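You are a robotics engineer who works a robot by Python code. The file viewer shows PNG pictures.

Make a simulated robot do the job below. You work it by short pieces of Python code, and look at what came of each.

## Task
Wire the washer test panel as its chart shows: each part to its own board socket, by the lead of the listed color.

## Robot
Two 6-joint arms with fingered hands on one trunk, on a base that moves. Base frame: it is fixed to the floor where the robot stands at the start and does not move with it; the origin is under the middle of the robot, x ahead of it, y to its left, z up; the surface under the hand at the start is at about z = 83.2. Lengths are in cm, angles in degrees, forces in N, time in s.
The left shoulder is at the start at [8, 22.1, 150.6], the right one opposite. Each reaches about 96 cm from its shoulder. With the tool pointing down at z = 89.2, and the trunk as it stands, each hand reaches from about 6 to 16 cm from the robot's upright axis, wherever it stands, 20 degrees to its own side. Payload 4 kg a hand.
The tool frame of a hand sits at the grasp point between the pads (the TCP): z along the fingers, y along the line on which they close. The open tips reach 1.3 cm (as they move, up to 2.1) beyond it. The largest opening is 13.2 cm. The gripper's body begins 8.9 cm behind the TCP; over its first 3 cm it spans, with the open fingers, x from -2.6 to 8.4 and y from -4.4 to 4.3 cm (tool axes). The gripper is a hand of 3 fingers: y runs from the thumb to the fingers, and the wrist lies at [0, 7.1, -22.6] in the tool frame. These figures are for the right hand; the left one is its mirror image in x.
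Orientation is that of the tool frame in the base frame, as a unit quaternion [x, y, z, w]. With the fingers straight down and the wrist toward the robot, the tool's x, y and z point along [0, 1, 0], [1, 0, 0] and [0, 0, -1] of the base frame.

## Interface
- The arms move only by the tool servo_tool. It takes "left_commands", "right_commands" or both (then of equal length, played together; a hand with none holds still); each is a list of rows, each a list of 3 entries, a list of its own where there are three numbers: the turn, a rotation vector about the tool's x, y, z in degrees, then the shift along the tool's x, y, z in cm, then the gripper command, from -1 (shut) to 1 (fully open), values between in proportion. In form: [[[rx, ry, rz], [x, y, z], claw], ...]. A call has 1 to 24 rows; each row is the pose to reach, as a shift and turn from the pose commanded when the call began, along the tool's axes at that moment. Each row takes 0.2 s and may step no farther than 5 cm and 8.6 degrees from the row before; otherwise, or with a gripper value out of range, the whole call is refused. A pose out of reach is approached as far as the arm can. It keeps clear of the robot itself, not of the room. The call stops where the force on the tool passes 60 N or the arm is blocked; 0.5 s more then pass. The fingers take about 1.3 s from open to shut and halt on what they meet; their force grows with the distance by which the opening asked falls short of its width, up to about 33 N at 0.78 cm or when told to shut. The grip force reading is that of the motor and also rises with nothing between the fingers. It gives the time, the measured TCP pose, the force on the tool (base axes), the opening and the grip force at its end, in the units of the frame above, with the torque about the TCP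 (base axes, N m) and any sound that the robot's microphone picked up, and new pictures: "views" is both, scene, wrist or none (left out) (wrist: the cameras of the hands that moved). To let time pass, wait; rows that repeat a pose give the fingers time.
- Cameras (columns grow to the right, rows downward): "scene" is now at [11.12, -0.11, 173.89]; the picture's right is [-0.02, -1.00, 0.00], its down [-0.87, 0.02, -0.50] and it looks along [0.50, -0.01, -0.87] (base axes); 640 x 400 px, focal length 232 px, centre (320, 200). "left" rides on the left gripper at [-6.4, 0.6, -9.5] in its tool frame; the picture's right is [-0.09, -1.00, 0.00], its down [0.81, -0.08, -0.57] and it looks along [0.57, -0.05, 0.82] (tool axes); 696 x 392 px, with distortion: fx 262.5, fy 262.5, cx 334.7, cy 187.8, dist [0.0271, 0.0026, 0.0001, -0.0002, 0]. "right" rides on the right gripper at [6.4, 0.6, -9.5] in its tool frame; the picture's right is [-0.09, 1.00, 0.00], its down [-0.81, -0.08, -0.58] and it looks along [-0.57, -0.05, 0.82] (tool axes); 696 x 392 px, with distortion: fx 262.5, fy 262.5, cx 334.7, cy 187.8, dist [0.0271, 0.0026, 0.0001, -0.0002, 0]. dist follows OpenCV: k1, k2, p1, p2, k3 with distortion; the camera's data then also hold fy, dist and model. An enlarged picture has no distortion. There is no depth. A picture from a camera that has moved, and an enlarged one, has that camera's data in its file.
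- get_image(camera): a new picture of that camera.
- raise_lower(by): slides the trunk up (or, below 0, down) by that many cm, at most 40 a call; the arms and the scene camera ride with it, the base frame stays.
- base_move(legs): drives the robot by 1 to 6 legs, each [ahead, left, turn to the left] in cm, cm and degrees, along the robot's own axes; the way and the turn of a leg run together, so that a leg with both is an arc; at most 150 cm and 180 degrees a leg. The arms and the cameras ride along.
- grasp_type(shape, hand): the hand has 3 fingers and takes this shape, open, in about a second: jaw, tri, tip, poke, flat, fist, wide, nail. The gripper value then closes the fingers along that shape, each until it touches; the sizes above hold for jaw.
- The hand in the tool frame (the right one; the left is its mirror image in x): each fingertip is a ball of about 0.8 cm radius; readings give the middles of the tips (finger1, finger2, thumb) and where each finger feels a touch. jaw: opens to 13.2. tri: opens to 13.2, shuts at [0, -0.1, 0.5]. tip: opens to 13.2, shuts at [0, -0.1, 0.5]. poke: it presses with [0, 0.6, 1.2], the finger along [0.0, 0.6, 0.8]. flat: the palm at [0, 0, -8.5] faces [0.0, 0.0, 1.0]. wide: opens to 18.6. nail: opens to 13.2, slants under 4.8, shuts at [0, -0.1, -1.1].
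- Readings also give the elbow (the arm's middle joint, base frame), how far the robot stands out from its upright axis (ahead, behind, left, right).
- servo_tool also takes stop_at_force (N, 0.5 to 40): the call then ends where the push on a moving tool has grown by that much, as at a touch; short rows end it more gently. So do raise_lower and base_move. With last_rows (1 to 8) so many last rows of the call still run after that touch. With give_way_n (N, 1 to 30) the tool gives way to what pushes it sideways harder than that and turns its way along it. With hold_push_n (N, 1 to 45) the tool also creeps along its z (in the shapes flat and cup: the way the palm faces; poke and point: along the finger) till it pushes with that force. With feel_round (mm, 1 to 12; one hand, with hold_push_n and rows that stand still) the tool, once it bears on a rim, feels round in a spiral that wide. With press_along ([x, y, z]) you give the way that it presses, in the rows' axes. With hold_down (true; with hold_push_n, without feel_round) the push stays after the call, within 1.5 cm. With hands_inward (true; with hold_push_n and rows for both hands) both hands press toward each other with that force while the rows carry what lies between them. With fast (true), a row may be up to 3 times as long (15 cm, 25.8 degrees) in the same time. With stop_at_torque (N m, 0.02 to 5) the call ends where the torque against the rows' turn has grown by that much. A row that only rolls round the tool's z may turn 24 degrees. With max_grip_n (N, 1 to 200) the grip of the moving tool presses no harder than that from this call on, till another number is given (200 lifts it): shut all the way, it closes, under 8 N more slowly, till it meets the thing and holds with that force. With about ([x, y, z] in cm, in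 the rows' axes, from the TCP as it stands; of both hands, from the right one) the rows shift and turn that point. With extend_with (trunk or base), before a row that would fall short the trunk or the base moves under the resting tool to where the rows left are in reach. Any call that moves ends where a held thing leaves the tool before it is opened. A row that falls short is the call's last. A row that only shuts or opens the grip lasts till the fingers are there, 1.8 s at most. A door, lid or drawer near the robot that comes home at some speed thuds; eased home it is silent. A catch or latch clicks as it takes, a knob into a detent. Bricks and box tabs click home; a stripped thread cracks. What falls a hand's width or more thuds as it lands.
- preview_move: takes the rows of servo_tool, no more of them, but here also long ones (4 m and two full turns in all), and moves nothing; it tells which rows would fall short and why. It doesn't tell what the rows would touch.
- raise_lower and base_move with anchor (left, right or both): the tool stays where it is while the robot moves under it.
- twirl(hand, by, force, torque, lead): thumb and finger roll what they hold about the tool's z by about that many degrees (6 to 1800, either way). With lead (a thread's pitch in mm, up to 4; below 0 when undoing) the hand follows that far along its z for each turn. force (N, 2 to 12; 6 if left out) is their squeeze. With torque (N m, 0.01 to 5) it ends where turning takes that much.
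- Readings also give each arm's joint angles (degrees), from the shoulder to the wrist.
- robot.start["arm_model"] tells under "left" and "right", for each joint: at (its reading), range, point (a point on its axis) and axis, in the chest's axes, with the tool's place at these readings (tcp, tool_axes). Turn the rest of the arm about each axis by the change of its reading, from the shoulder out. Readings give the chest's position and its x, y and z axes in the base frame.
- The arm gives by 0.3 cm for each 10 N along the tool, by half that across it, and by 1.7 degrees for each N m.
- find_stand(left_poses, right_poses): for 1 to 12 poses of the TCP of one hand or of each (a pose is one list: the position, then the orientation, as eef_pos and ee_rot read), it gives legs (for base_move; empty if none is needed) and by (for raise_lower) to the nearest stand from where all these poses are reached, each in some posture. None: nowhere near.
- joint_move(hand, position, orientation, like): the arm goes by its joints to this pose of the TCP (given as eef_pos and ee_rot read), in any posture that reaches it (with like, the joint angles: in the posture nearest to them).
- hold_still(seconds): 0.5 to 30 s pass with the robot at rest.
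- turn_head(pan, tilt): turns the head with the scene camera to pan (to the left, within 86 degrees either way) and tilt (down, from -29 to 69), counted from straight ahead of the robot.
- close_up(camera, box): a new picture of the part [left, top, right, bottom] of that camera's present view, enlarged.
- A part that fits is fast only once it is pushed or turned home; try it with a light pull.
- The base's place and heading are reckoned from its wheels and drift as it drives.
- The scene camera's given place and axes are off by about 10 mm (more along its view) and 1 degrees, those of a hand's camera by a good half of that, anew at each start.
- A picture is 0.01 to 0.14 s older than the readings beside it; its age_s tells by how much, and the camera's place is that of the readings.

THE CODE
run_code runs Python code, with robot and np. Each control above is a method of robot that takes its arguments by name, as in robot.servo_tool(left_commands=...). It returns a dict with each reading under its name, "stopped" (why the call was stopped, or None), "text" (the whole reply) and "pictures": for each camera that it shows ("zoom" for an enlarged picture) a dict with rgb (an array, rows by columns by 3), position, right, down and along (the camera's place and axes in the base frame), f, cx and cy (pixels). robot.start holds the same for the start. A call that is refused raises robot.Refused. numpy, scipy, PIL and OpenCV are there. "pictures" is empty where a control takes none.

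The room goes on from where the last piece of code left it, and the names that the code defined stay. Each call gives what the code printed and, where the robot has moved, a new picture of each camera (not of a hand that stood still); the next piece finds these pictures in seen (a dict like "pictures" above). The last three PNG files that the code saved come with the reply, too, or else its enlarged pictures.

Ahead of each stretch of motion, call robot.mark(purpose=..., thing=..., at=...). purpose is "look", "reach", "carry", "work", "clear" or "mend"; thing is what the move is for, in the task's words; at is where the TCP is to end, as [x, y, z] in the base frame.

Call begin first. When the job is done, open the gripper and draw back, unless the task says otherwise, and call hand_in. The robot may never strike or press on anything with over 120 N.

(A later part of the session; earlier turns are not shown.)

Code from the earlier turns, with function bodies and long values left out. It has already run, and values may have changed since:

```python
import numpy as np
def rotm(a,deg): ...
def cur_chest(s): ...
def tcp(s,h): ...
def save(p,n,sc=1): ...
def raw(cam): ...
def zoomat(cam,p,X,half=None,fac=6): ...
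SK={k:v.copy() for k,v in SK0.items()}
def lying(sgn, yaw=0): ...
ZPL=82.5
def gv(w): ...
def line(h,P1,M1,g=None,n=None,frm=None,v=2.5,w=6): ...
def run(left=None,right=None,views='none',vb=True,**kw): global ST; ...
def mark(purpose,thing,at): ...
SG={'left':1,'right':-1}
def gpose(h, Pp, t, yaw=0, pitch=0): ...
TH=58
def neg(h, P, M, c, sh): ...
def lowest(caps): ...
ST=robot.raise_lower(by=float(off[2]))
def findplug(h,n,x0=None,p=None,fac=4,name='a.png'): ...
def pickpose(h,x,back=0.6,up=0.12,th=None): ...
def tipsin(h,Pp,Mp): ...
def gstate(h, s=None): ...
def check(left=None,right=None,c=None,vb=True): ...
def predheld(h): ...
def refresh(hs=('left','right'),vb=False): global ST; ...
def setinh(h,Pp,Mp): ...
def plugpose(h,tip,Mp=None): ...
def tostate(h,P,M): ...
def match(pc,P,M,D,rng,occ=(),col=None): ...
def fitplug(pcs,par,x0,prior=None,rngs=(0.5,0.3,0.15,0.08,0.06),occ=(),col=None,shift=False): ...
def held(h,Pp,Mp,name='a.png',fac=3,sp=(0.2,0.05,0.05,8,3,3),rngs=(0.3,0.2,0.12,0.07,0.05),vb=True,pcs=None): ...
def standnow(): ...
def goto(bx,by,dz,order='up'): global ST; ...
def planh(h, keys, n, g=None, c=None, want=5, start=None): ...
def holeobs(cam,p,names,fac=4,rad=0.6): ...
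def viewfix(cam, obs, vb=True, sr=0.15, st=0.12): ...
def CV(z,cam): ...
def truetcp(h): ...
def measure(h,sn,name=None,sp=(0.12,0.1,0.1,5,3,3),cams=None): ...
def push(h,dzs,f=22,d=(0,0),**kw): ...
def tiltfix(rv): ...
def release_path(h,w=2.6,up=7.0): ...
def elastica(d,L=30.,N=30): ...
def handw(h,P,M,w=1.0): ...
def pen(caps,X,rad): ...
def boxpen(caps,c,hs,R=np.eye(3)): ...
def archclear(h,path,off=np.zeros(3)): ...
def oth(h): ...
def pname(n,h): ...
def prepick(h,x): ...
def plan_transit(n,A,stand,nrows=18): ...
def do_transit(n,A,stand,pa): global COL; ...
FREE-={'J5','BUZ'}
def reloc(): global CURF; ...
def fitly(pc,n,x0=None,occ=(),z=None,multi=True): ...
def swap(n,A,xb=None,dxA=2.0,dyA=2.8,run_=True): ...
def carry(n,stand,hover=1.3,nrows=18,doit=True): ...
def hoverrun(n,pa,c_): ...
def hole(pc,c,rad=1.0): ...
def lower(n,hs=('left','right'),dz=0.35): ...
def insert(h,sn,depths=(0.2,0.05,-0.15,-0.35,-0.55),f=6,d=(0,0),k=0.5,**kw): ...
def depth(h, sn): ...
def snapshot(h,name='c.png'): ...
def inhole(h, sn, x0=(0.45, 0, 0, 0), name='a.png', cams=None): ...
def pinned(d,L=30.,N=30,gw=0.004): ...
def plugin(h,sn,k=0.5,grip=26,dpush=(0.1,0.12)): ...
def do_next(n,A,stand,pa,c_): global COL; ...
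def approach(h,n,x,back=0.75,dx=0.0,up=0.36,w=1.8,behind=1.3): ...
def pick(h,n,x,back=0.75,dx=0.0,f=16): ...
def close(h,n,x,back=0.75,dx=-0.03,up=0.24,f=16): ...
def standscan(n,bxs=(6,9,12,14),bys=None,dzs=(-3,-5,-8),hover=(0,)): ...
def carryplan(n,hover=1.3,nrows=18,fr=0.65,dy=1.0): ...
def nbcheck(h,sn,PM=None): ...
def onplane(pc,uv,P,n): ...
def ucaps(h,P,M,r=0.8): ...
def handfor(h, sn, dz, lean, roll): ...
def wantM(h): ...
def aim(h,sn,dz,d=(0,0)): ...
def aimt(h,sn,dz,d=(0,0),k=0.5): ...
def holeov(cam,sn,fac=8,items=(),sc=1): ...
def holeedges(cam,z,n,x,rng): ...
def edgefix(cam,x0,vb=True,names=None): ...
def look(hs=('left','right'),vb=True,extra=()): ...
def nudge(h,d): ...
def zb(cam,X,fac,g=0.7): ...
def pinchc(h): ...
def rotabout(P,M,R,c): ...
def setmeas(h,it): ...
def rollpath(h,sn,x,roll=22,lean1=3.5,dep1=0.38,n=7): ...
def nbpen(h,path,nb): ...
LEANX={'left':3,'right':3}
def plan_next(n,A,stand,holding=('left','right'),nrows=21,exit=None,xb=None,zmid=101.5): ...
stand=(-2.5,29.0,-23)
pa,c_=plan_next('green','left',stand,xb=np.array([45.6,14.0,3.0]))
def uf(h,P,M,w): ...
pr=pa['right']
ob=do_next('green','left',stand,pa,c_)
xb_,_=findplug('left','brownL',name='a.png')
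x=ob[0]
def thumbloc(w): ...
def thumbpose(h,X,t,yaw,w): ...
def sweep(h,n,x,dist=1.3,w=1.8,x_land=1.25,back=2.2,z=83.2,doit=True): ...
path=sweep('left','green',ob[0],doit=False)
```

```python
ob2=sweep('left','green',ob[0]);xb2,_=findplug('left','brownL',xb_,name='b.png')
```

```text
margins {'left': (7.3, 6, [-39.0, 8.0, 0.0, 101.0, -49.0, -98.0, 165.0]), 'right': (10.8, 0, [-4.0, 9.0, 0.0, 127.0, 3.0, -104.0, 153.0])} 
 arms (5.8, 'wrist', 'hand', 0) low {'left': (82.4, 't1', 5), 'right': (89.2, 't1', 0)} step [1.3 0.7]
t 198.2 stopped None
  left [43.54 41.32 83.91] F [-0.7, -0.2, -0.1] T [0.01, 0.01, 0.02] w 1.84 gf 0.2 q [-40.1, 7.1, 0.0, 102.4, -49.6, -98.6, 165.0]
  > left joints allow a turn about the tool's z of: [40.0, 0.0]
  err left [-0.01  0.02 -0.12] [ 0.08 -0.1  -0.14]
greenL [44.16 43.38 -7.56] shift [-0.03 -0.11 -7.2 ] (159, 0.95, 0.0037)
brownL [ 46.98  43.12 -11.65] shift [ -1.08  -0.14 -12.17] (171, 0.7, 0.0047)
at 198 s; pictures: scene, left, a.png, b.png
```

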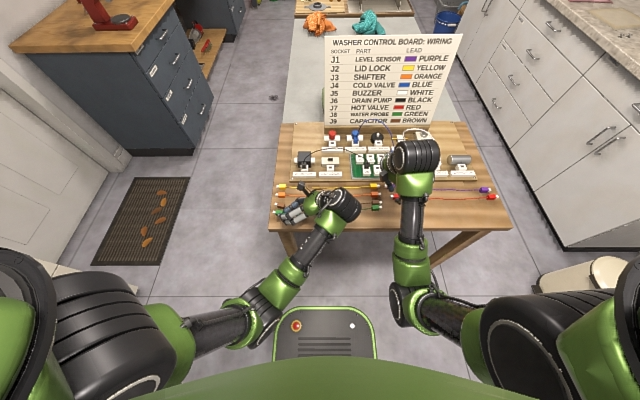

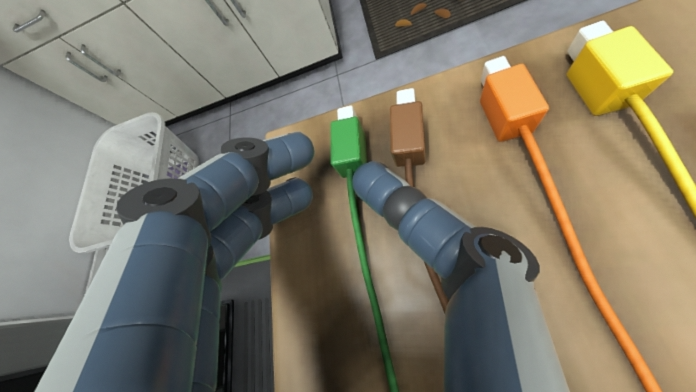

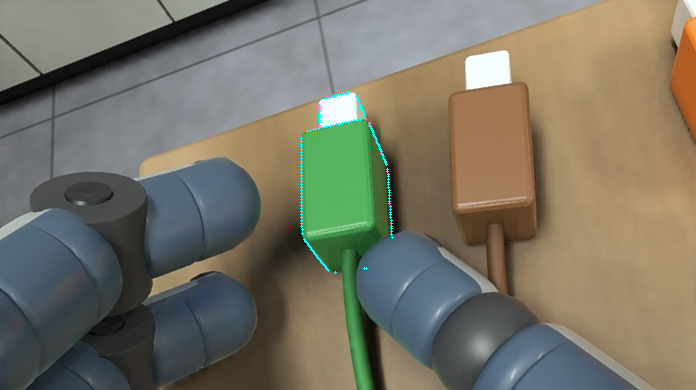

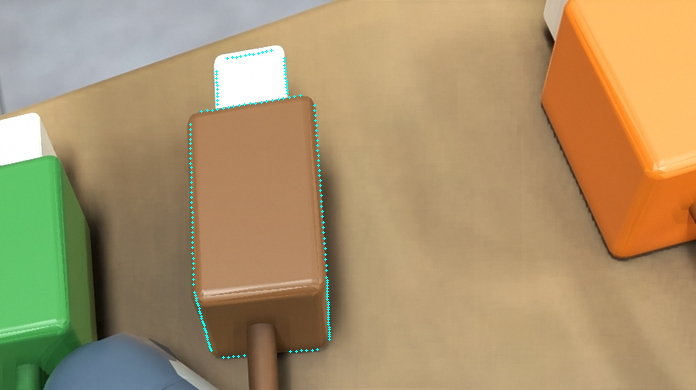

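```python
h='left';x=ob2[0];Rz=rotm([0,0,1],x[2]);pt=lambda a,b,zz:np.r_[x[:2],0]+Rz@np.array([a,-b,0])+[0,0,zz]
P1,M1=pickpose(h,x,0.8,0.36);P1=P1+Rz@np.array([-0.1,0,0]);w=1.8
path=[(*thumbpose(h,pt(1.35,2.2,83.17),TH,x[2]*0.4,w),gv(w)),(*thumbpose(h,pt(1.85,2.1,83.17),TH,x[2]*0.8,w),gv(w)),(*thumbpose(h,pt(1.9,1.7,83.2),TH,x[2],w),gv(w)),(*thumbpose(h,pt(1.75,1.15,83.22),TH,x[2],w),gv(w)),(P1,M1,gv(w))]
print(check(left=path));mark('reach','green lead',P1);r=run(left=path,stop_at_force=7);refresh([h])
x2,q=findplug(h,'greenL',x,fac=3,name='a.png');print(tipsin(h,np.r_[x2[:2],ZPL],lying(1,x2[2])));xb2,_=findplug('left','brownL',xb2+[0.6,0,4],name='b.png')
```

```text
margins {'left': (8.8, 0, [-40.0, 7.0, 0.0, 103.0, -49.0, -97.0, 163.0]), 'right': (10.9, 0, [-4.0, 9.0, 0.0, 127.0, 3.0, -104.0, 153.0])} 
 arms (7.5, 'wrist', 'fore', 0) low {'left': (82.4, 't1', 0), 'right': (89.1, 't1', 0)} step [0.6 3. ]
(8.8, 7.5, np.True_)
t 199.8 stopped None
  left [44.3  42.42 84.11] F [-0.4, 0.3, -0.1] T [-0.03, 0.0, 0.01] w 1.84 gf 0.2 q [-39.2, 3.9, 0.0, 106.6, -47.5, -93.8, 159.1]
  > left joints allow a turn about the tool's z of: [50.0, -10.0]
  err left [ 0.07 -0.1   0.08] [0.17 0.15 0.03]
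greenL [44.21 43.48 -6.34] shift [0.06 0.1  1.22] (164, 0.88, 0.0099)
[[-0.8  -2.49  0.34]
 [-1.87 -0.69 -0.83]
 [ 1.89 -0.26 -1.  ]]
brownL [47.71 43.32 -0.34] shift [0.13 0.2  7.31] (171, 0.69, 0.0058)
at 200 s; pictures: scene, left, a.png, b.png
```

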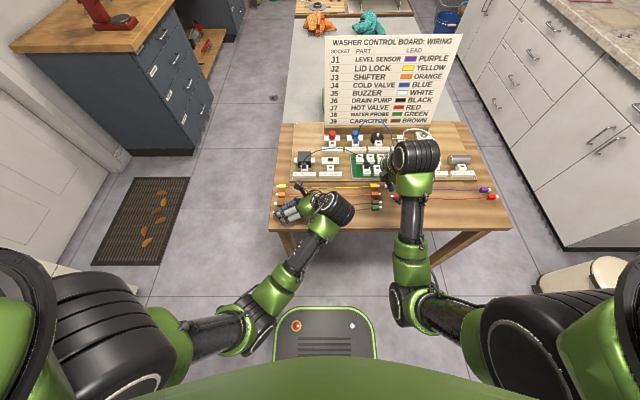

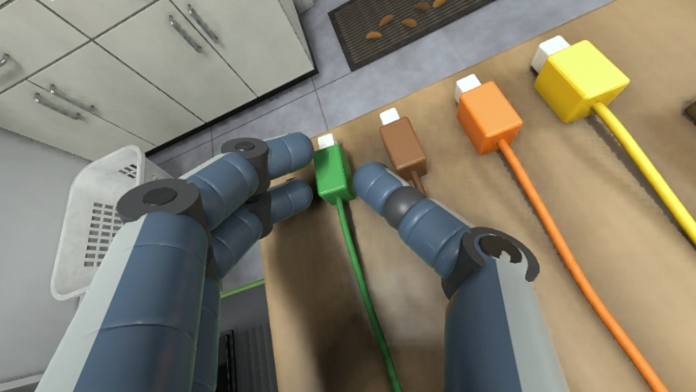

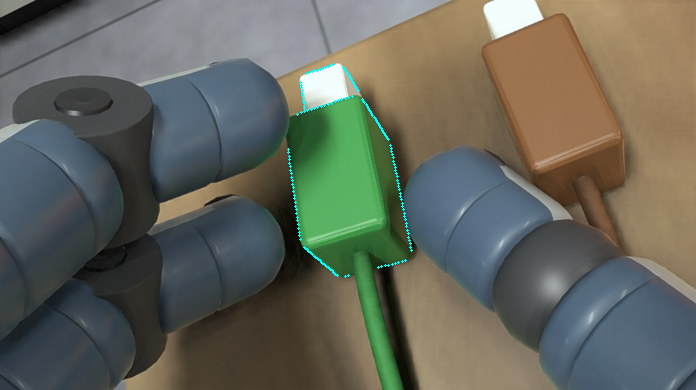

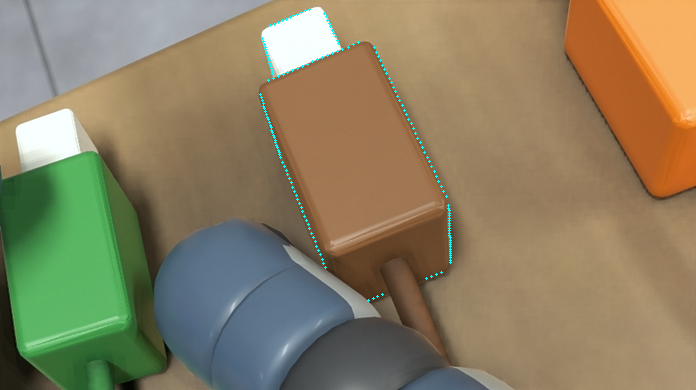

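```python
r=close('left','green',x2,back=0.8,up=0.27)
def swapdrag(n,A,xb,drag=5.8,dxA=1.0,dyA=2.6,nrows=19,dxd=-1.0,run_=True):
    B=oth(A);g0=gstate(A);gb=gstate(B);pb=prepick(B,xb)
    pa={A:planh(A,[(0.09,g0+[-0.3,0.0,1.4,-2,0,0]),(0.36,np.r_[g0[:3]+[dxd,SG[A]*drag,2.0],g0[3]-12,-SG[A]*5,0]),(0.97,[g0[0]+dxd+dxA,g0[1]+SG[A]*(drag-dyA),87.6,-12,-SG[A]*6,0])],nrows),
        B:planh(B,[(0.45,gb+(pb-gb)*0.25),(1,pb)],nrows)}
    c_=check(pa['left'],pa['right']);print(c_)
    if c_[0]<2 or c_[1]<2.5 or not c_[2] or not run_: return pa
    mark('carry',n+' lead',pa[A][-1][0]);r=run(pa['left'],pa['right']);refresh()
    return findplug(B,pname(n,B),xb)
xb=np.array([45.4,16.2,3.0]);pa=swapdrag('green','left',xb,run_=False)
for h in SG: print(h,[np.round(tostate(h,P,M),1).tolist() for P,M,g in pa[h][::2]])
print(neg('right',*pickpose('right',xb),cur_chest(ST),1))
```

```text
corr [ 0.01  0.15 -0.22]
t 201.1 stopped None
  left [44.35 42.73 83.88] F [0.3, 0.6, 1.3] T [0.04, -0.03, 0.02] w 0.73 gf 11.4 q [-38.7, 4.1, 0.0, 106.3, -47.2, -93.9, 159.8]
  > left_touch: [[-0.74, 0.25, 1.33], [0.87, 0.78, 0.45], [0.31, -0.45, 0.32]]
  > left joints allow a turn about the tool's z of: [50.0, -10.0]
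  err left [-0.02  0.13 -0.06] [-0.51  0.22 -0.13]
held left [-0.28  0.02 -0.09 -3.89  1.54  1.01] (45, 0.89, 0.0099) sd [0.02 0.05 0.02 1.57 0.67 0.9 ]
[[ 0.38 -1.81  0.08]
 [-1.36 -0.15 -0.82]
 [ 1.37 -0.33 -0.74]]
margins {'left': (11.1, 18, [7.0, 3.0, 0.0, 127.0, 33.0, -98.0, 161.0]), 'right': (11.0, 0, [-5.0, 9.0, 0.0, 127.0, 2.0, -104.0, 153.0])} 
 arms (4.0, 'hand', 'wrist', 18) low {'left': (83.0, 'l1', 0), 'right': (86.2, 't1', 18)} step [1.5 6.7]
(11.0, 4.0, np.True_)
left [[43.8, 42.6, 83.8, 56.9, -6.6, 0.2], [43.6, 43.3, 84.7, 54.4, -6.5, 0.2], [43.3, 45.8, 84.9, 50.7, -5.7, 0.1], [43.0, 48.3, 85.1, 46.1, -5.0, 0.0], [43.1, 48.1, 85.6, 36.2, -5.1, 0.0], [43.3, 47.5, 86.1, 23.3, -5.3, 0.0], [43.6, 46.9, 86.7, 10.2, -5.6, 0.0], [43.8, 46.4, 87.1, -1.1, -5.8, 0.0], [43.9, 46.0, 87.5, -9.0, -5.9, 0.0], [44.0, 45.8, 87.6, -12.0, -6.0, 0.0]]
right [[46.7, 6.7, 90.0, 15.9, 3.8, -0.2], [46.7, 7.2, 89.9, 17.7, 3.7, -0.2], [46.6, 7.9, 89.8, 20.1, 3.7, -0.2], [46.5, 8.8, 89.6, 23.1, 3.6, -0.2], [46.4, 9.9, 89.3, 26.8, 3.6, -0.1], [46.2, 11.7, 88.9, 32.9, 3.5, -0.1], [46.0, 13.6, 88.5, 39.5, 3.3, -0.1], [45.8, 15.5, 88.1, 46.1, 3.2, -0.1], [45.6, 17.4, 87.7, 52.5, 3.1, -0.0], [45.4, 19.0, 87.3, 58.0, 3.0, 0.0]]
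(np.float64(8.288205533257013), array([-39.55,  10.01,   0.  ,  98.18, -48.72, -95.6 , 163.71]))
at 201 s; pictures: scene, left, c.png
```

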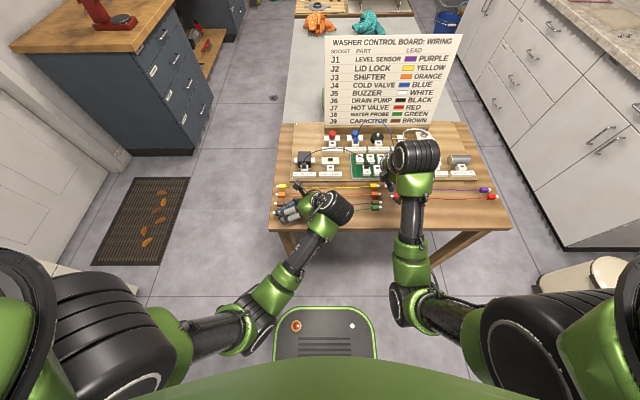

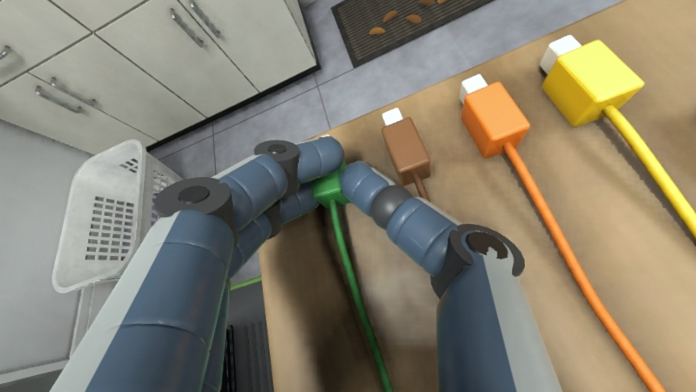

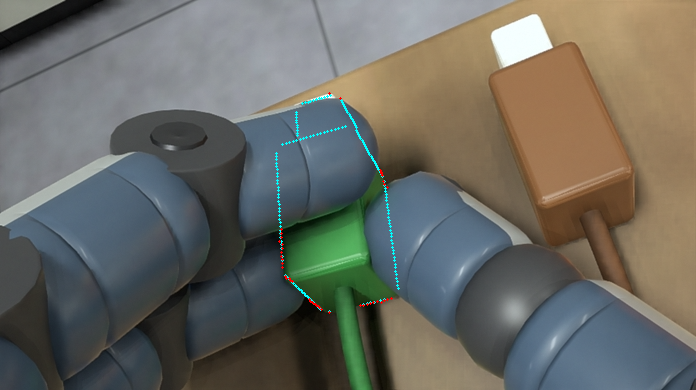

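```python
ob=swapdrag('green','left',xb)
```

```text
margins {'left': (11.1, 18, [7.0, 3.0, 0.0, 127.0, 33.0, -98.0, 161.0]), 'right': (11.0, 0, [-5.0, 9.0, 0.0, 127.0, 2.0, -104.0, 153.0])} 
 arms (4.0, 'hand', 'wrist', 18) low {'left': (83.0, 'l1', 0), 'right': (86.2, 't1', 18)} step [1.5 6.7]
(11.0, 4.0, np.True_)
t 205.5 stopped None
  left [44.25 46.62 87.81] F [0.6, -0.7, -0.5] T [-0.01, -0.03, 0.02] w 0.55 gf 11.5 q [7.1, 2.5, 0.0, 128.3, 33.2, -98.2, 160.9]
  right [45.69 19.16 87.88] F [0.2, -0.9, -0.3] T [0.04, 0.01, -0.02] w 2.49 gf 0.0 q [-42.2, 13.4, 0.0, 101.2, -50.1, -101.5, 160.4]
  > left_touch: [[-0.73, 0.18, 1.3], [0.89, 0.8, 0.41], [0.28, -0.45, 0.33]]
  > left joints allow a turn about the tool's z of: [40.0, -10.0]
  > right joints allow a turn about the tool's z of: [10.0, -30.0]
  err left [-0.08  0.18 -0.07] [-0.04 -0.33  0.33]
  err right [ 0.01  0.1  -0.1 ] [-0.15  0.18  0.12]
greenR [45.28 17.07  6.89] shift [-0.12  0.87  3.89] (100, 0.95, 0.0019)
at 206 s; pictures: scene, right, left, a.png
```

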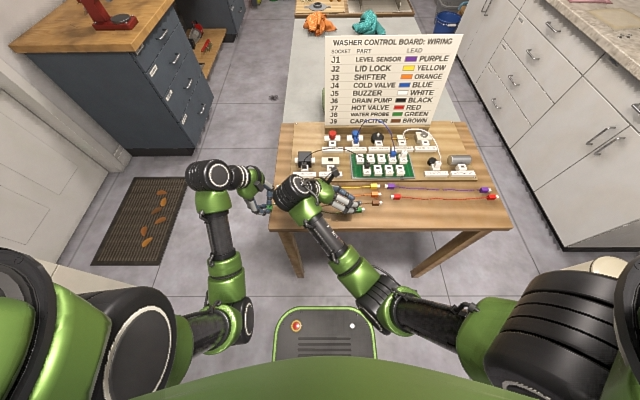

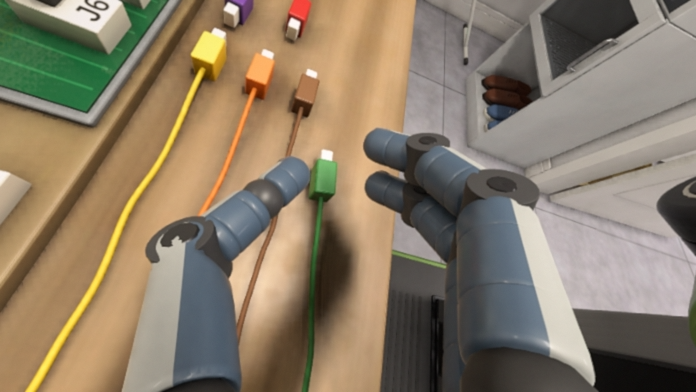

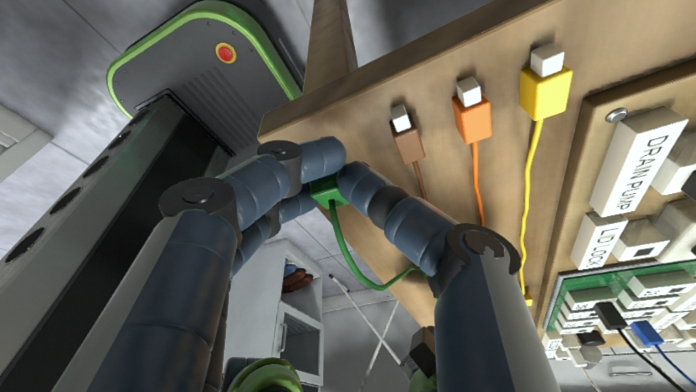

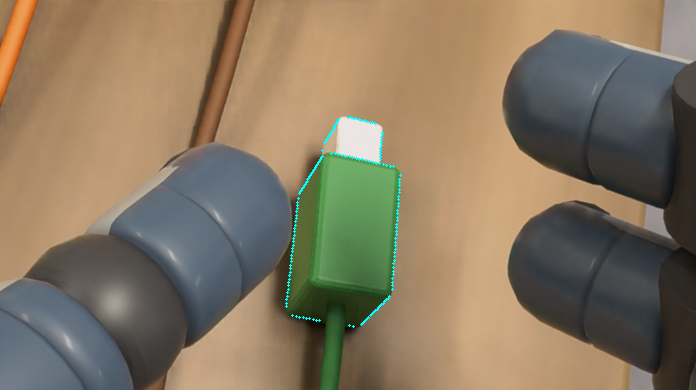

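```python
ok=pick('right','green',ob[0],back=0.82);print(ok)
standscan('green',bxs=(6,9,12),dzs=(-3,-5,-7))
```

```text
t 208.7 stopped None
  right [45.41 17.99 84.03] F [0.3, 0.7, 0.3] T [-0.02, 0.0, 0.02] w 1.7 gf 0.1 q [-41.9, 8.7, 0.0, 100.6, -48.3, -95.3, 162.1]
  > left_touch: [[-0.69, 0.24, 1.25], [0.86, 0.85, 0.5], [0.21, -0.47, 0.27]]
  > right joints allow a turn about the tool's z of: [10.0, -50.0]
  err right [-0.05  0.02 -0.  ] [ 0.07  0.07 -0.11]
greenR [45.17 17.23  6.88] shift [-0.11  0.16 -0.01] (87, 0.98, 0.0037)
[[-0.74  2.39  0.36]
 [-1.72  0.51 -0.73]
 [ 1.82  0.13 -0.86]]
corr [ 0.03 -0.03 -0.15]
t 210.4 stopped None
  right [45.41 17.84 84.05] F [0.0, -1.7, 2.5] T [-0.06, 0.02, 0.0] w 0.62 gf 12.9 q [-41.8, 8.4, 0.0, 100.9, -48.3, -94.9, 162.3]
  > left_touch: [-, [0.9, 0.76, 0.38], [0.32, -0.38, 0.39]]
  > right_touch: [[0.68, -0.07, 1.17], [-0.94, 0.69, 0.4], [-0.19, -0.46, 0.37]]
  > right joints allow a turn about the tool's z of: [10.0, -50.0]
  err right [ 0.09 -0.29  0.14] [ 0.22 -0.16 -0.08]
held right [-0.04  0.02  0.07 -4.27 -0.59 -0.12] (36, 0.69, 0.0151) sd [0.03 0.05 0.03 2.31 2.53 1.57]
[[ 0.74  1.64  0.38]
 [-1.28  0.25 -0.55]
 [ 1.35  0.42 -0.66]]
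True
6 1.5 -3 [np.float64(16.6), np.float64(7.5)]
6 1.5 -5 [np.float64(13.7), np.float64(11.2)]
6 1.5 -7 [np.float64(11.0), np.float64(14.8)]
9 1.5 -3 [np.float64(15.3), np.float64(14.4)]
9 1.5 -5 [np.float64(12.5), np.float64(18.3)]
9 1.5 -7 [np.float64(9.9), np.float64(22.0)]
12 1.5 -3 [np.float64(14.4), np.float64(21.2)]
12 1.5 -5 [np.float64(11.6), np.float64(25.2)]
12 1.5 -7 [np.float64(9.1), np.float64(22.5)]
at 210 s; pictures: scene, right, b.png, c.png
```

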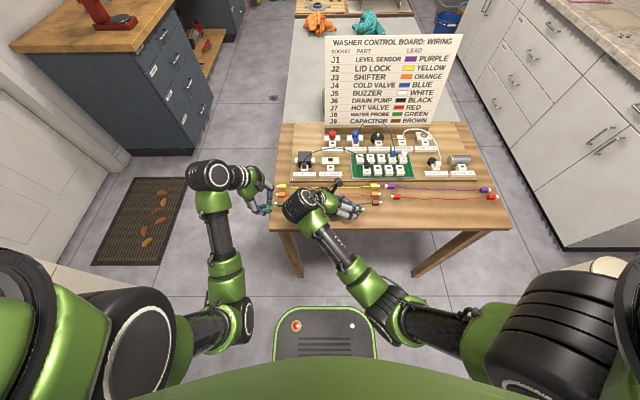

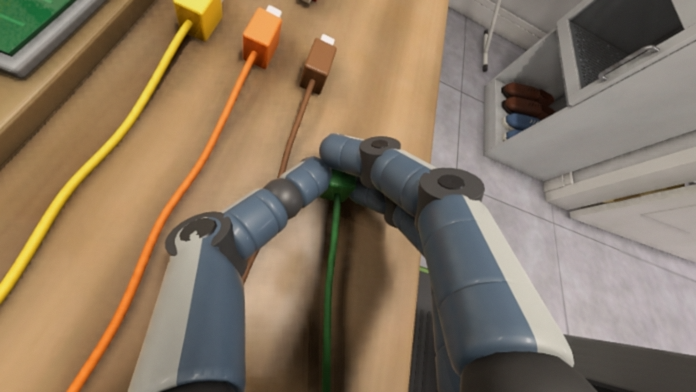

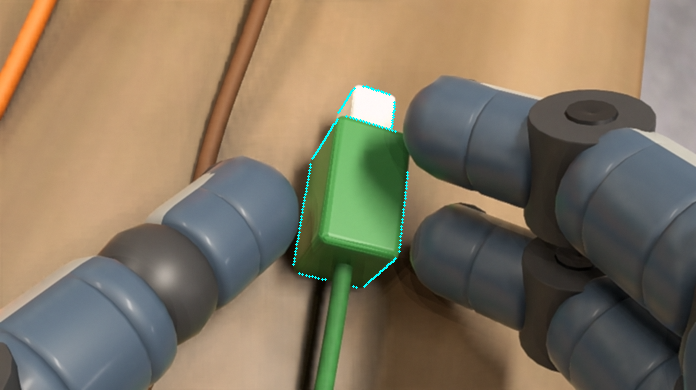

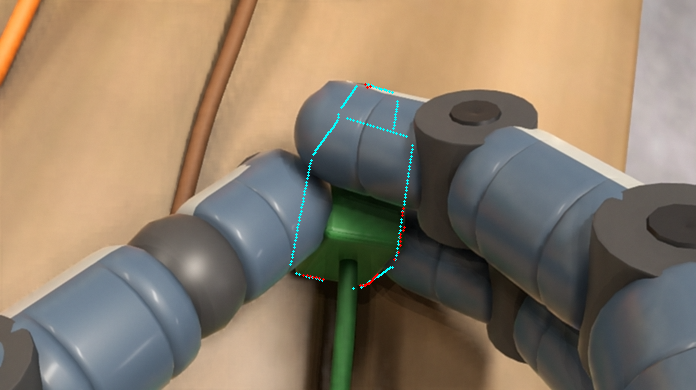

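```python
def carry(n,stand):
    d=np.array(stand)-standnow()
    mark('carry',n+' lead',tcp(ST,'left')[0]+d);goto(*stand)
    for h in SG:
        if ST[h+'_gripper_force']<3: print('LOST?',h);return False
    reloc()
    for h in SG:
        Pp,Mp,q=held(h,*predheld(h),name=None,sp=(0.12,0.05,0.05,4,2,3))
        if q[0]>20: setinh(h,Pp,Mp)
    return carryplan(n)
_plugpose=plugpose
def plugpose(h,tip,Mp=None): return _plugpose(h,tip,wantM(h) if Mp is None else Mp)
out=carry('green',(9.5,2.0,-4))
print(nbcheck('left','J8',plugpose('left',SK['J8']+[0,0,-0.9])))
save(zoomat('scene',raw('scene'),SK['WATER']+[0,-4,0],fac=9)['rgb'],'a.png',1.5)
```

```text
t 216.0 stopped None
  left [ 56.24  19.69 106.97] F [-0.5, -0.5, -0.1] T [0.03, 0.01, 0.0] w 0.55 gf 7.1 q [7.0, 2.6, 0.0, 128.3, 33.1, -98.3, 161.0]
  right [ 57.42  -9.01 102.83] F [-0.5, -0.3, -0.3] T [0.0, -0.01, -0.02] w 0.54 gf 13.2 q [-41.7, 8.5, 0.0, 100.9, -48.2, -94.9, 162.3]
  > left_touch: [-, [0.88, 0.74, 0.56], [0.39, -0.49, 0.33]]
  > right_touch: [-, [-0.87, 0.8, 0.42], [-0.15, -0.47, 0.34]]
stand [ 9.56  1.69 -4.  ] -0.11459140623778596
frame [-0.12 -0.41  0.06  0.  ] 3
held left [-0.03  0.02 -0.   -0.56 -1.51 -1.74] (41, 1.0, 0.003) sd [0.02 0.04 0.02 0.86 0.7  0.85]
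held right [ 0.03  0.01  0.05  2.71  1.8  -1.82] (42, 0.69, 0.0084) sd [0.02 0.04 0.03 1.53 0.54 1.27]
left [ 55.97  19.18 106.68 -11.84  -5.51  -0.27] [ 61.24   4.82  89.7  -24.82  -0.85  -0.25] (96, 0.65, (-2.7, 't3', 'blue', 12)) end (-0.2, 't3', 'blue', 0)
right [ 57.08  -8.97 102.3   57.74   6.9   -0.14] [ 73.4   -2.33  89.6  -30.54  -2.18   1.09] (100, 0.8, (-0.5, 'l1', 'white', 6)) end (-3.5, 'l2', 'white', 0)
margins {'left': (10.1, 12, [-4.0, 0.0, 0.0, 105.0, 35.0, -68.0, 162.0]), 'right': (8.3, 11, [-11.0, 21.0, 0.0, 90.0, 18.0, -76.0, 164.0])} 
 arms (6.4, 'hand', 'wrist', 0) low {'left': (87.9, 'u1', 17), 'right': (87.6, 'u1', 17)} step [1.8 5.8]
(8.3, 6.4, np.True_)
[('J5', (np.float64(-4.79), 't2')), ('J6', (np.float64(-2.36), 'u2')), ('J4', (np.float64(-1.65), 't2'))]
at 216 s; pictures: scene, right, left, a.png
```

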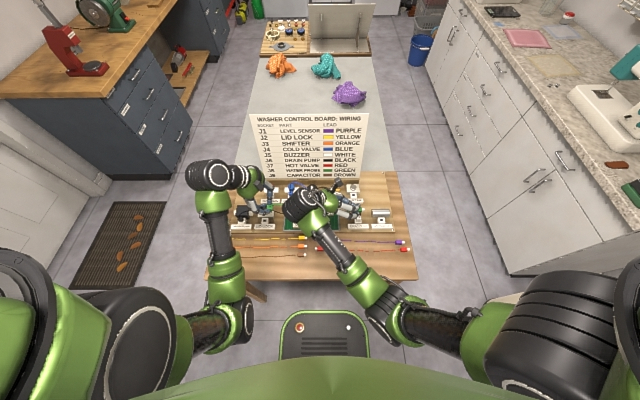

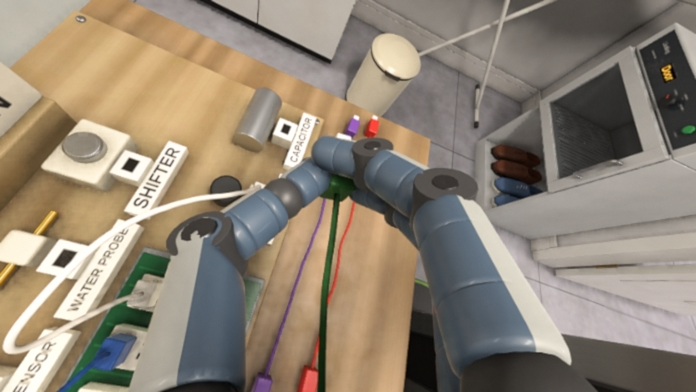

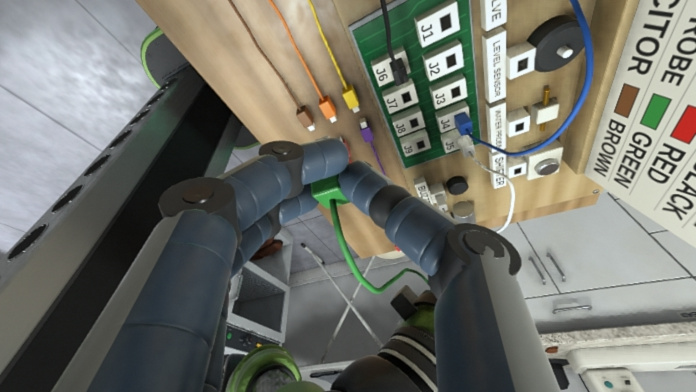

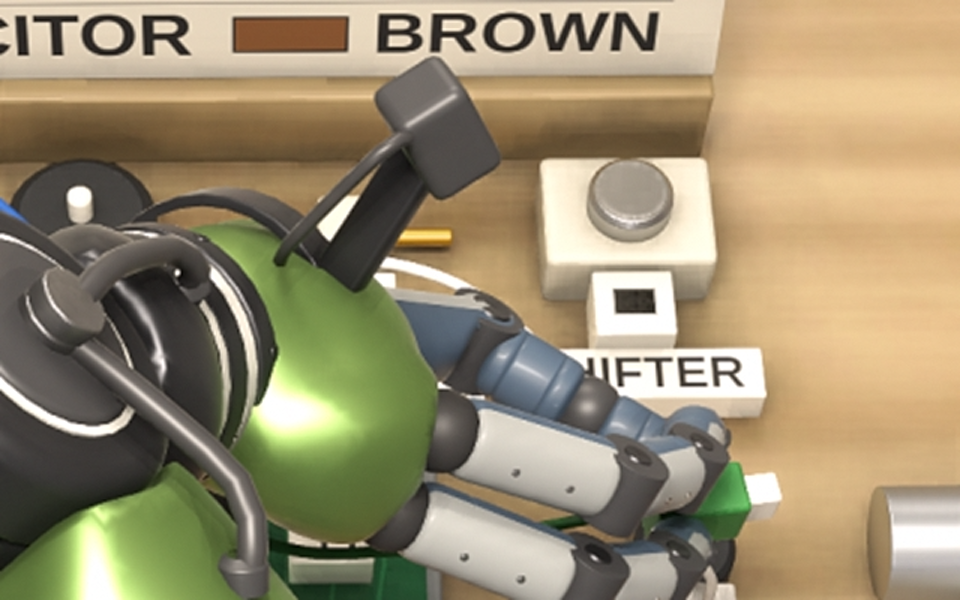

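```python
hoverrun('green',*out)
```

```text
t 220.3 stopped None
  left [61.48  5.41 89.94] F [0.1, 0.3, -0.1] T [0.01, -0.01, 0.01] w 0.55 gf 7.2 q [-8.8, 0.7, 0.0, 96.4, 36.8, -57.6, 162.1]
  right [73.67 -2.86 89.57] F [0.4, -0.3, 0.1] T [-0.01, 0.02, -0.02] w 0.49 gf 14.1 q [-3.8, 19.6, 0.0, 69.4, 46.7, -52.9, 154.5]
  > left_touch: [-, [0.9, 0.8, 0.45], [0.32, -0.49, 0.4]]
  > right_touch: [-, [-0.88, 0.7, 0.46], [-0.1, -0.56, 0.35]]
  > left joints allow a turn about the tool's z of: [100.0, 0.0]
  > right joints allow a turn about the tool's z of: [10.0, -80.0]
  err left [-0.05 -0.07  0.11] [-0.27 -0.03 -0.02]
  err right [ 0.01  0.16 -0.09] [-0.23 -0.28 -0.05]
left edgefix [-0.12 -0.01  0.05  0.07  0.15  0.25] {'WATER': 29, 'J3': 36, 'J7': 32, 'J8': 36, 'J9': 9} med 0.006
right edgefix [-0.04 -0.07 -0.1  -0.1   0.12  0.12] {'WATER': 36, 'J9': 26} med 0.004
held left [ 0.   -0.01 -0.   -0.33  0.21  0.42] (132, 0.61, 0.011) sd [0.01 0.01 0.01 0.54 1.14 0.77]
   left J8 tip err [-0.08 -0.19  1.49] rot [ 2.45 -0.17 -0.38] pts [24, 108]
held right [-0.01  0.07  0.04  4.25  0.15  3.11] (279, 0.82, 0.0087) sd [0.01 0.01 0.01 0.49 0.37 0.58]
   right WATER tip err [0.1  0.22 1.32] rot [ 1.1  -0.57 -3.15] pts [36, 158, 85]
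at 220 s; pictures: scene, right, left, a.png, b.png
```

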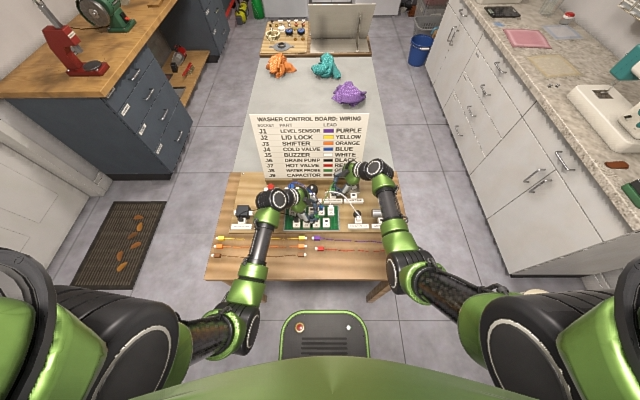

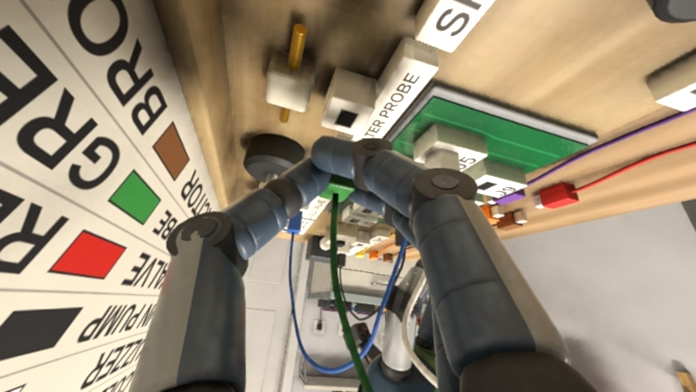

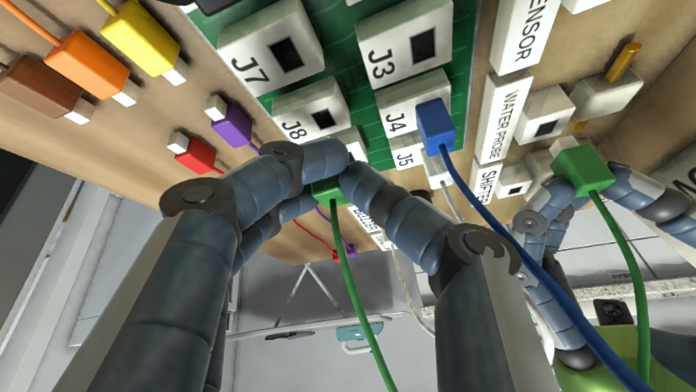

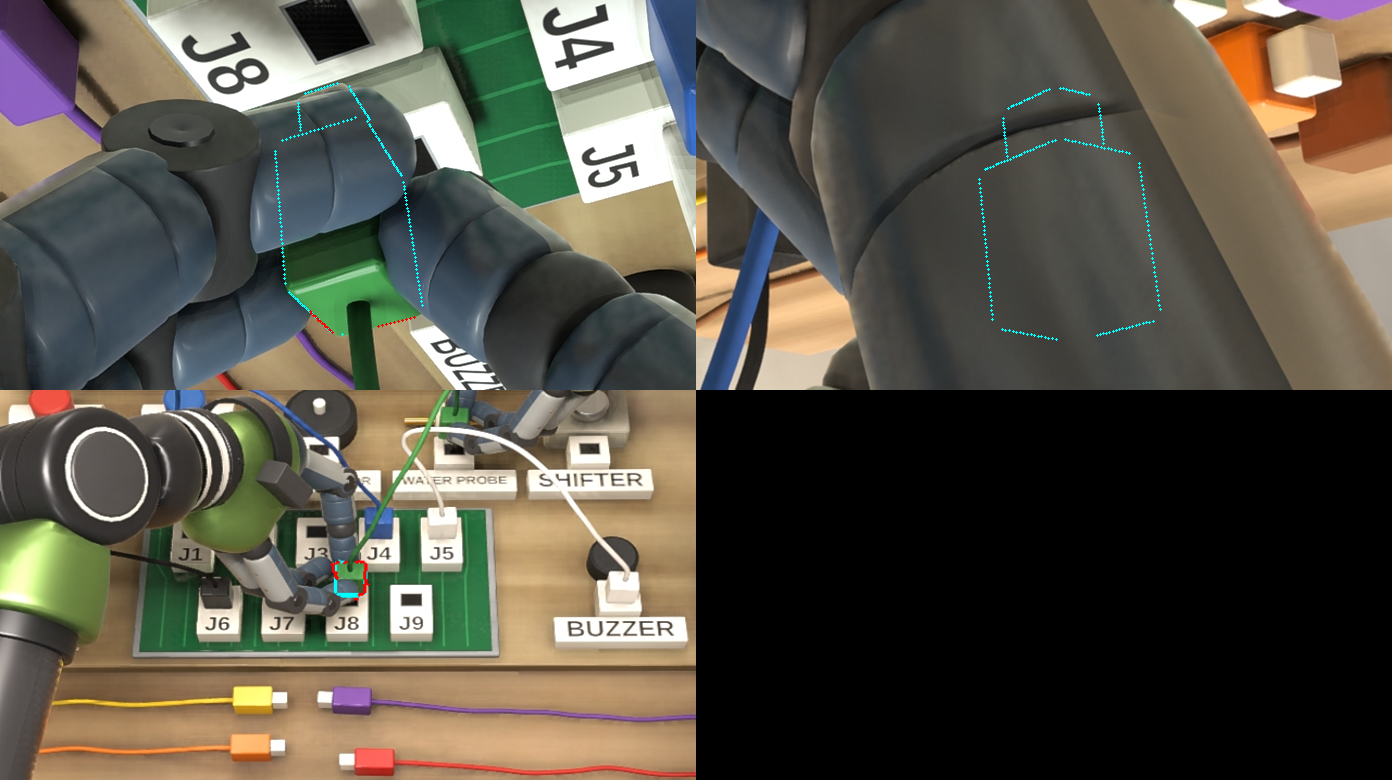

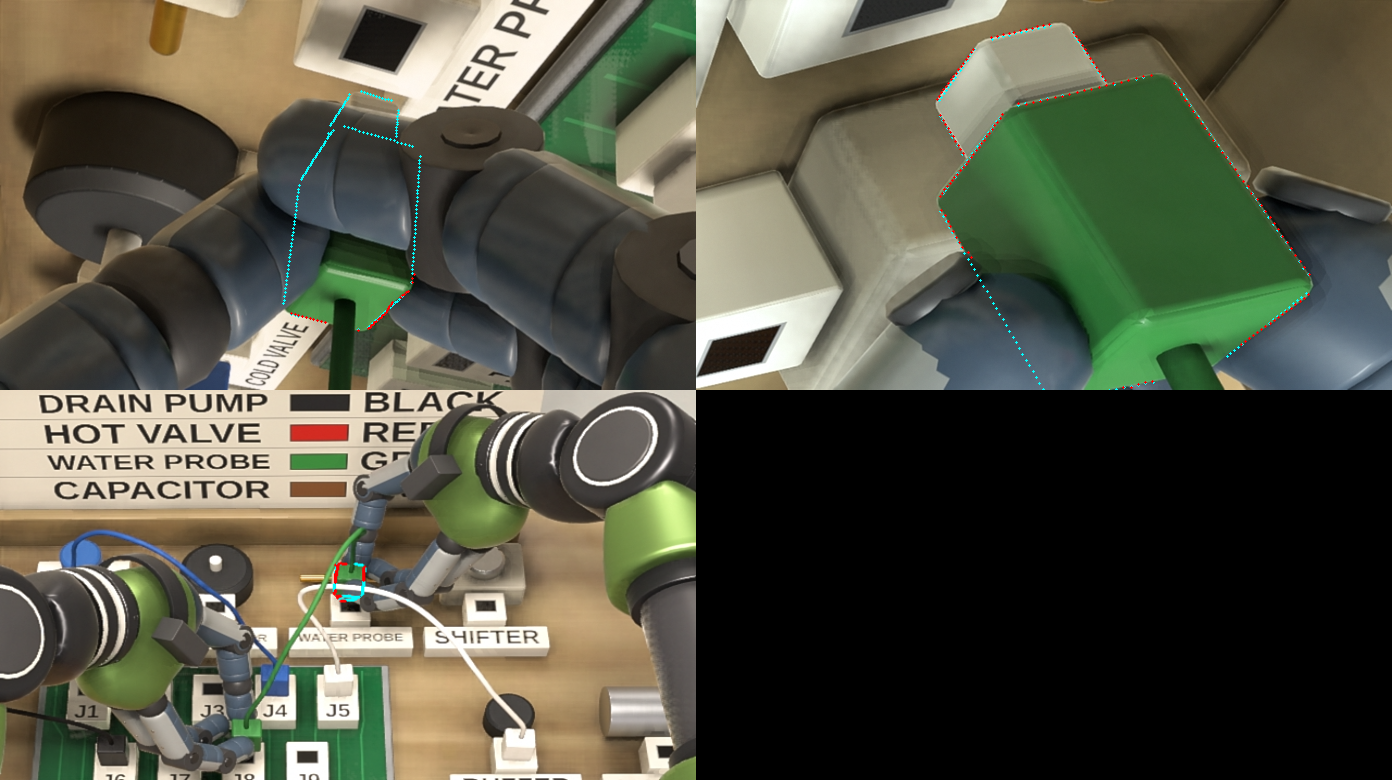

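```python
def ease_in(h,sn,k=0.7,depths=(0.22,0.05,-0.12,-0.28,-0.44),f=6,d=None):
    r=insert(h,sn,depths=depths,f=f,k=k,d=(0,SG[h]*0.025) if d is None else d)
    look(vb=False);FREE.discard(sn);e=depth(h,sn);x,it=inhole(h,sn,(min(0.35,max(0.1,-e[2]-0.05)),SG[h]*LEANX[h],0,0),name='a.png' if h=='left' else 'b.png');print(tipsin(h,*it[:2]))
    return x,it,e
def pushhome(h,sn,x,lean=3.0,f=17,extra=0.62,dx=-0.05):
    F=np.array(ST[h+'_contact_force'])
    # shift that stands the plug at the wanted lean, and that takes the side load off
    d=np.array([-np.radians(x[2])*2.4*0.6+dx+0.012*F[0],np.radians(x[1]-SG[h]*lean)*2.4*0.6+0.015*F[1]+SG[h]*0.02])
    todo=0.9-x[0]+extra+0.1-0.045*max(0,F[2]);print('  push d',d,round(todo,2))
    r=push(h,np.array([0.08,0.25,0.43,0.6,0.76,0.9,1.0])*todo,f=f,d=d,max_grip_n=28);ok='snap' in r['text']
    look(vb=False);x,it=inhole(h,sn,(0.9 if ok else 0.5,SG[h]*2,0,0),name='a.png' if h=='left' else 'b.png');print(tipsin(h,*it[:2]));return ok,x,it
lower('green')
```

```text
(10.4, 8.6, np.True_)
t 221.5 stopped None
  left [61.55  5.57 88.69] F [0.3, 0.0, -0.7] T [-0.02, -0.01, -0.04] w 0.55 gf 7.8 q [-8.7, 0.8, 0.0, 94.4, 36.9, -55.9, 161.2]
  right [73.62 -2.9  88.72] F [-0.1, -0.3, -0.4] T [0.0, 0.02, 0.04] w 0.49 gf 13.3 q [-4.9, 21.3, 0.0, 66.9, 43.8, -54.6, 152.9]
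  > left_touch: [-, [0.91, 0.75, 0.5], [0.33, -0.52, 0.43]]
  > right_touch: [-, [-0.91, 0.72, 0.39], [-0.08, -0.57, 0.31]]
  > left joints allow a turn about the tool's z of: [110.0, 0.0]
  > right joints allow a turn about the tool's z of: [10.0, -80.0]
  err left [-0.02 -0.19 -0.16] [-0.27 -0.11  0.08]
  err right [-0.05  0.18 -0.01] [0.42 0.2  0.18]
left edgefix [-0.06  0.04  0.11  0.13 -0.03  0.05] {'WATER': 23, 'J3': 36, 'J7': 28, 'J8': 13} med 0.005
right edgefix [-0.07 -0.   -0.04 -0.05  0.15  0.05] {'WATER': 20, 'J3': 23, 'J9': 16} med 0.003
held left [ 0.   -0.01 -0.01 -0.63  0.04  0.27] (147, 0.8, 0.0066) sd [0.01 0.01 0.01 0.46 1.23 0.55]
   left J8 tip err [0.03 0.03 0.2 ] rot [ 2.26 -0.13 -0.18] pts [49, 98]
held right [ 0.    0.04 -0.    1.31 -0.57  0.04] (275, 0.87, 0.0064) sd [0.01 0.01 0.01 0.46 0.29 0.51]
   right WATER tip err [-0.16  0.14  0.33] rot [-1.43  0.75  0.2 ] pts [38, 156, 81]
at 222 s; pictures: scene, right, left, a.png, b.png
```

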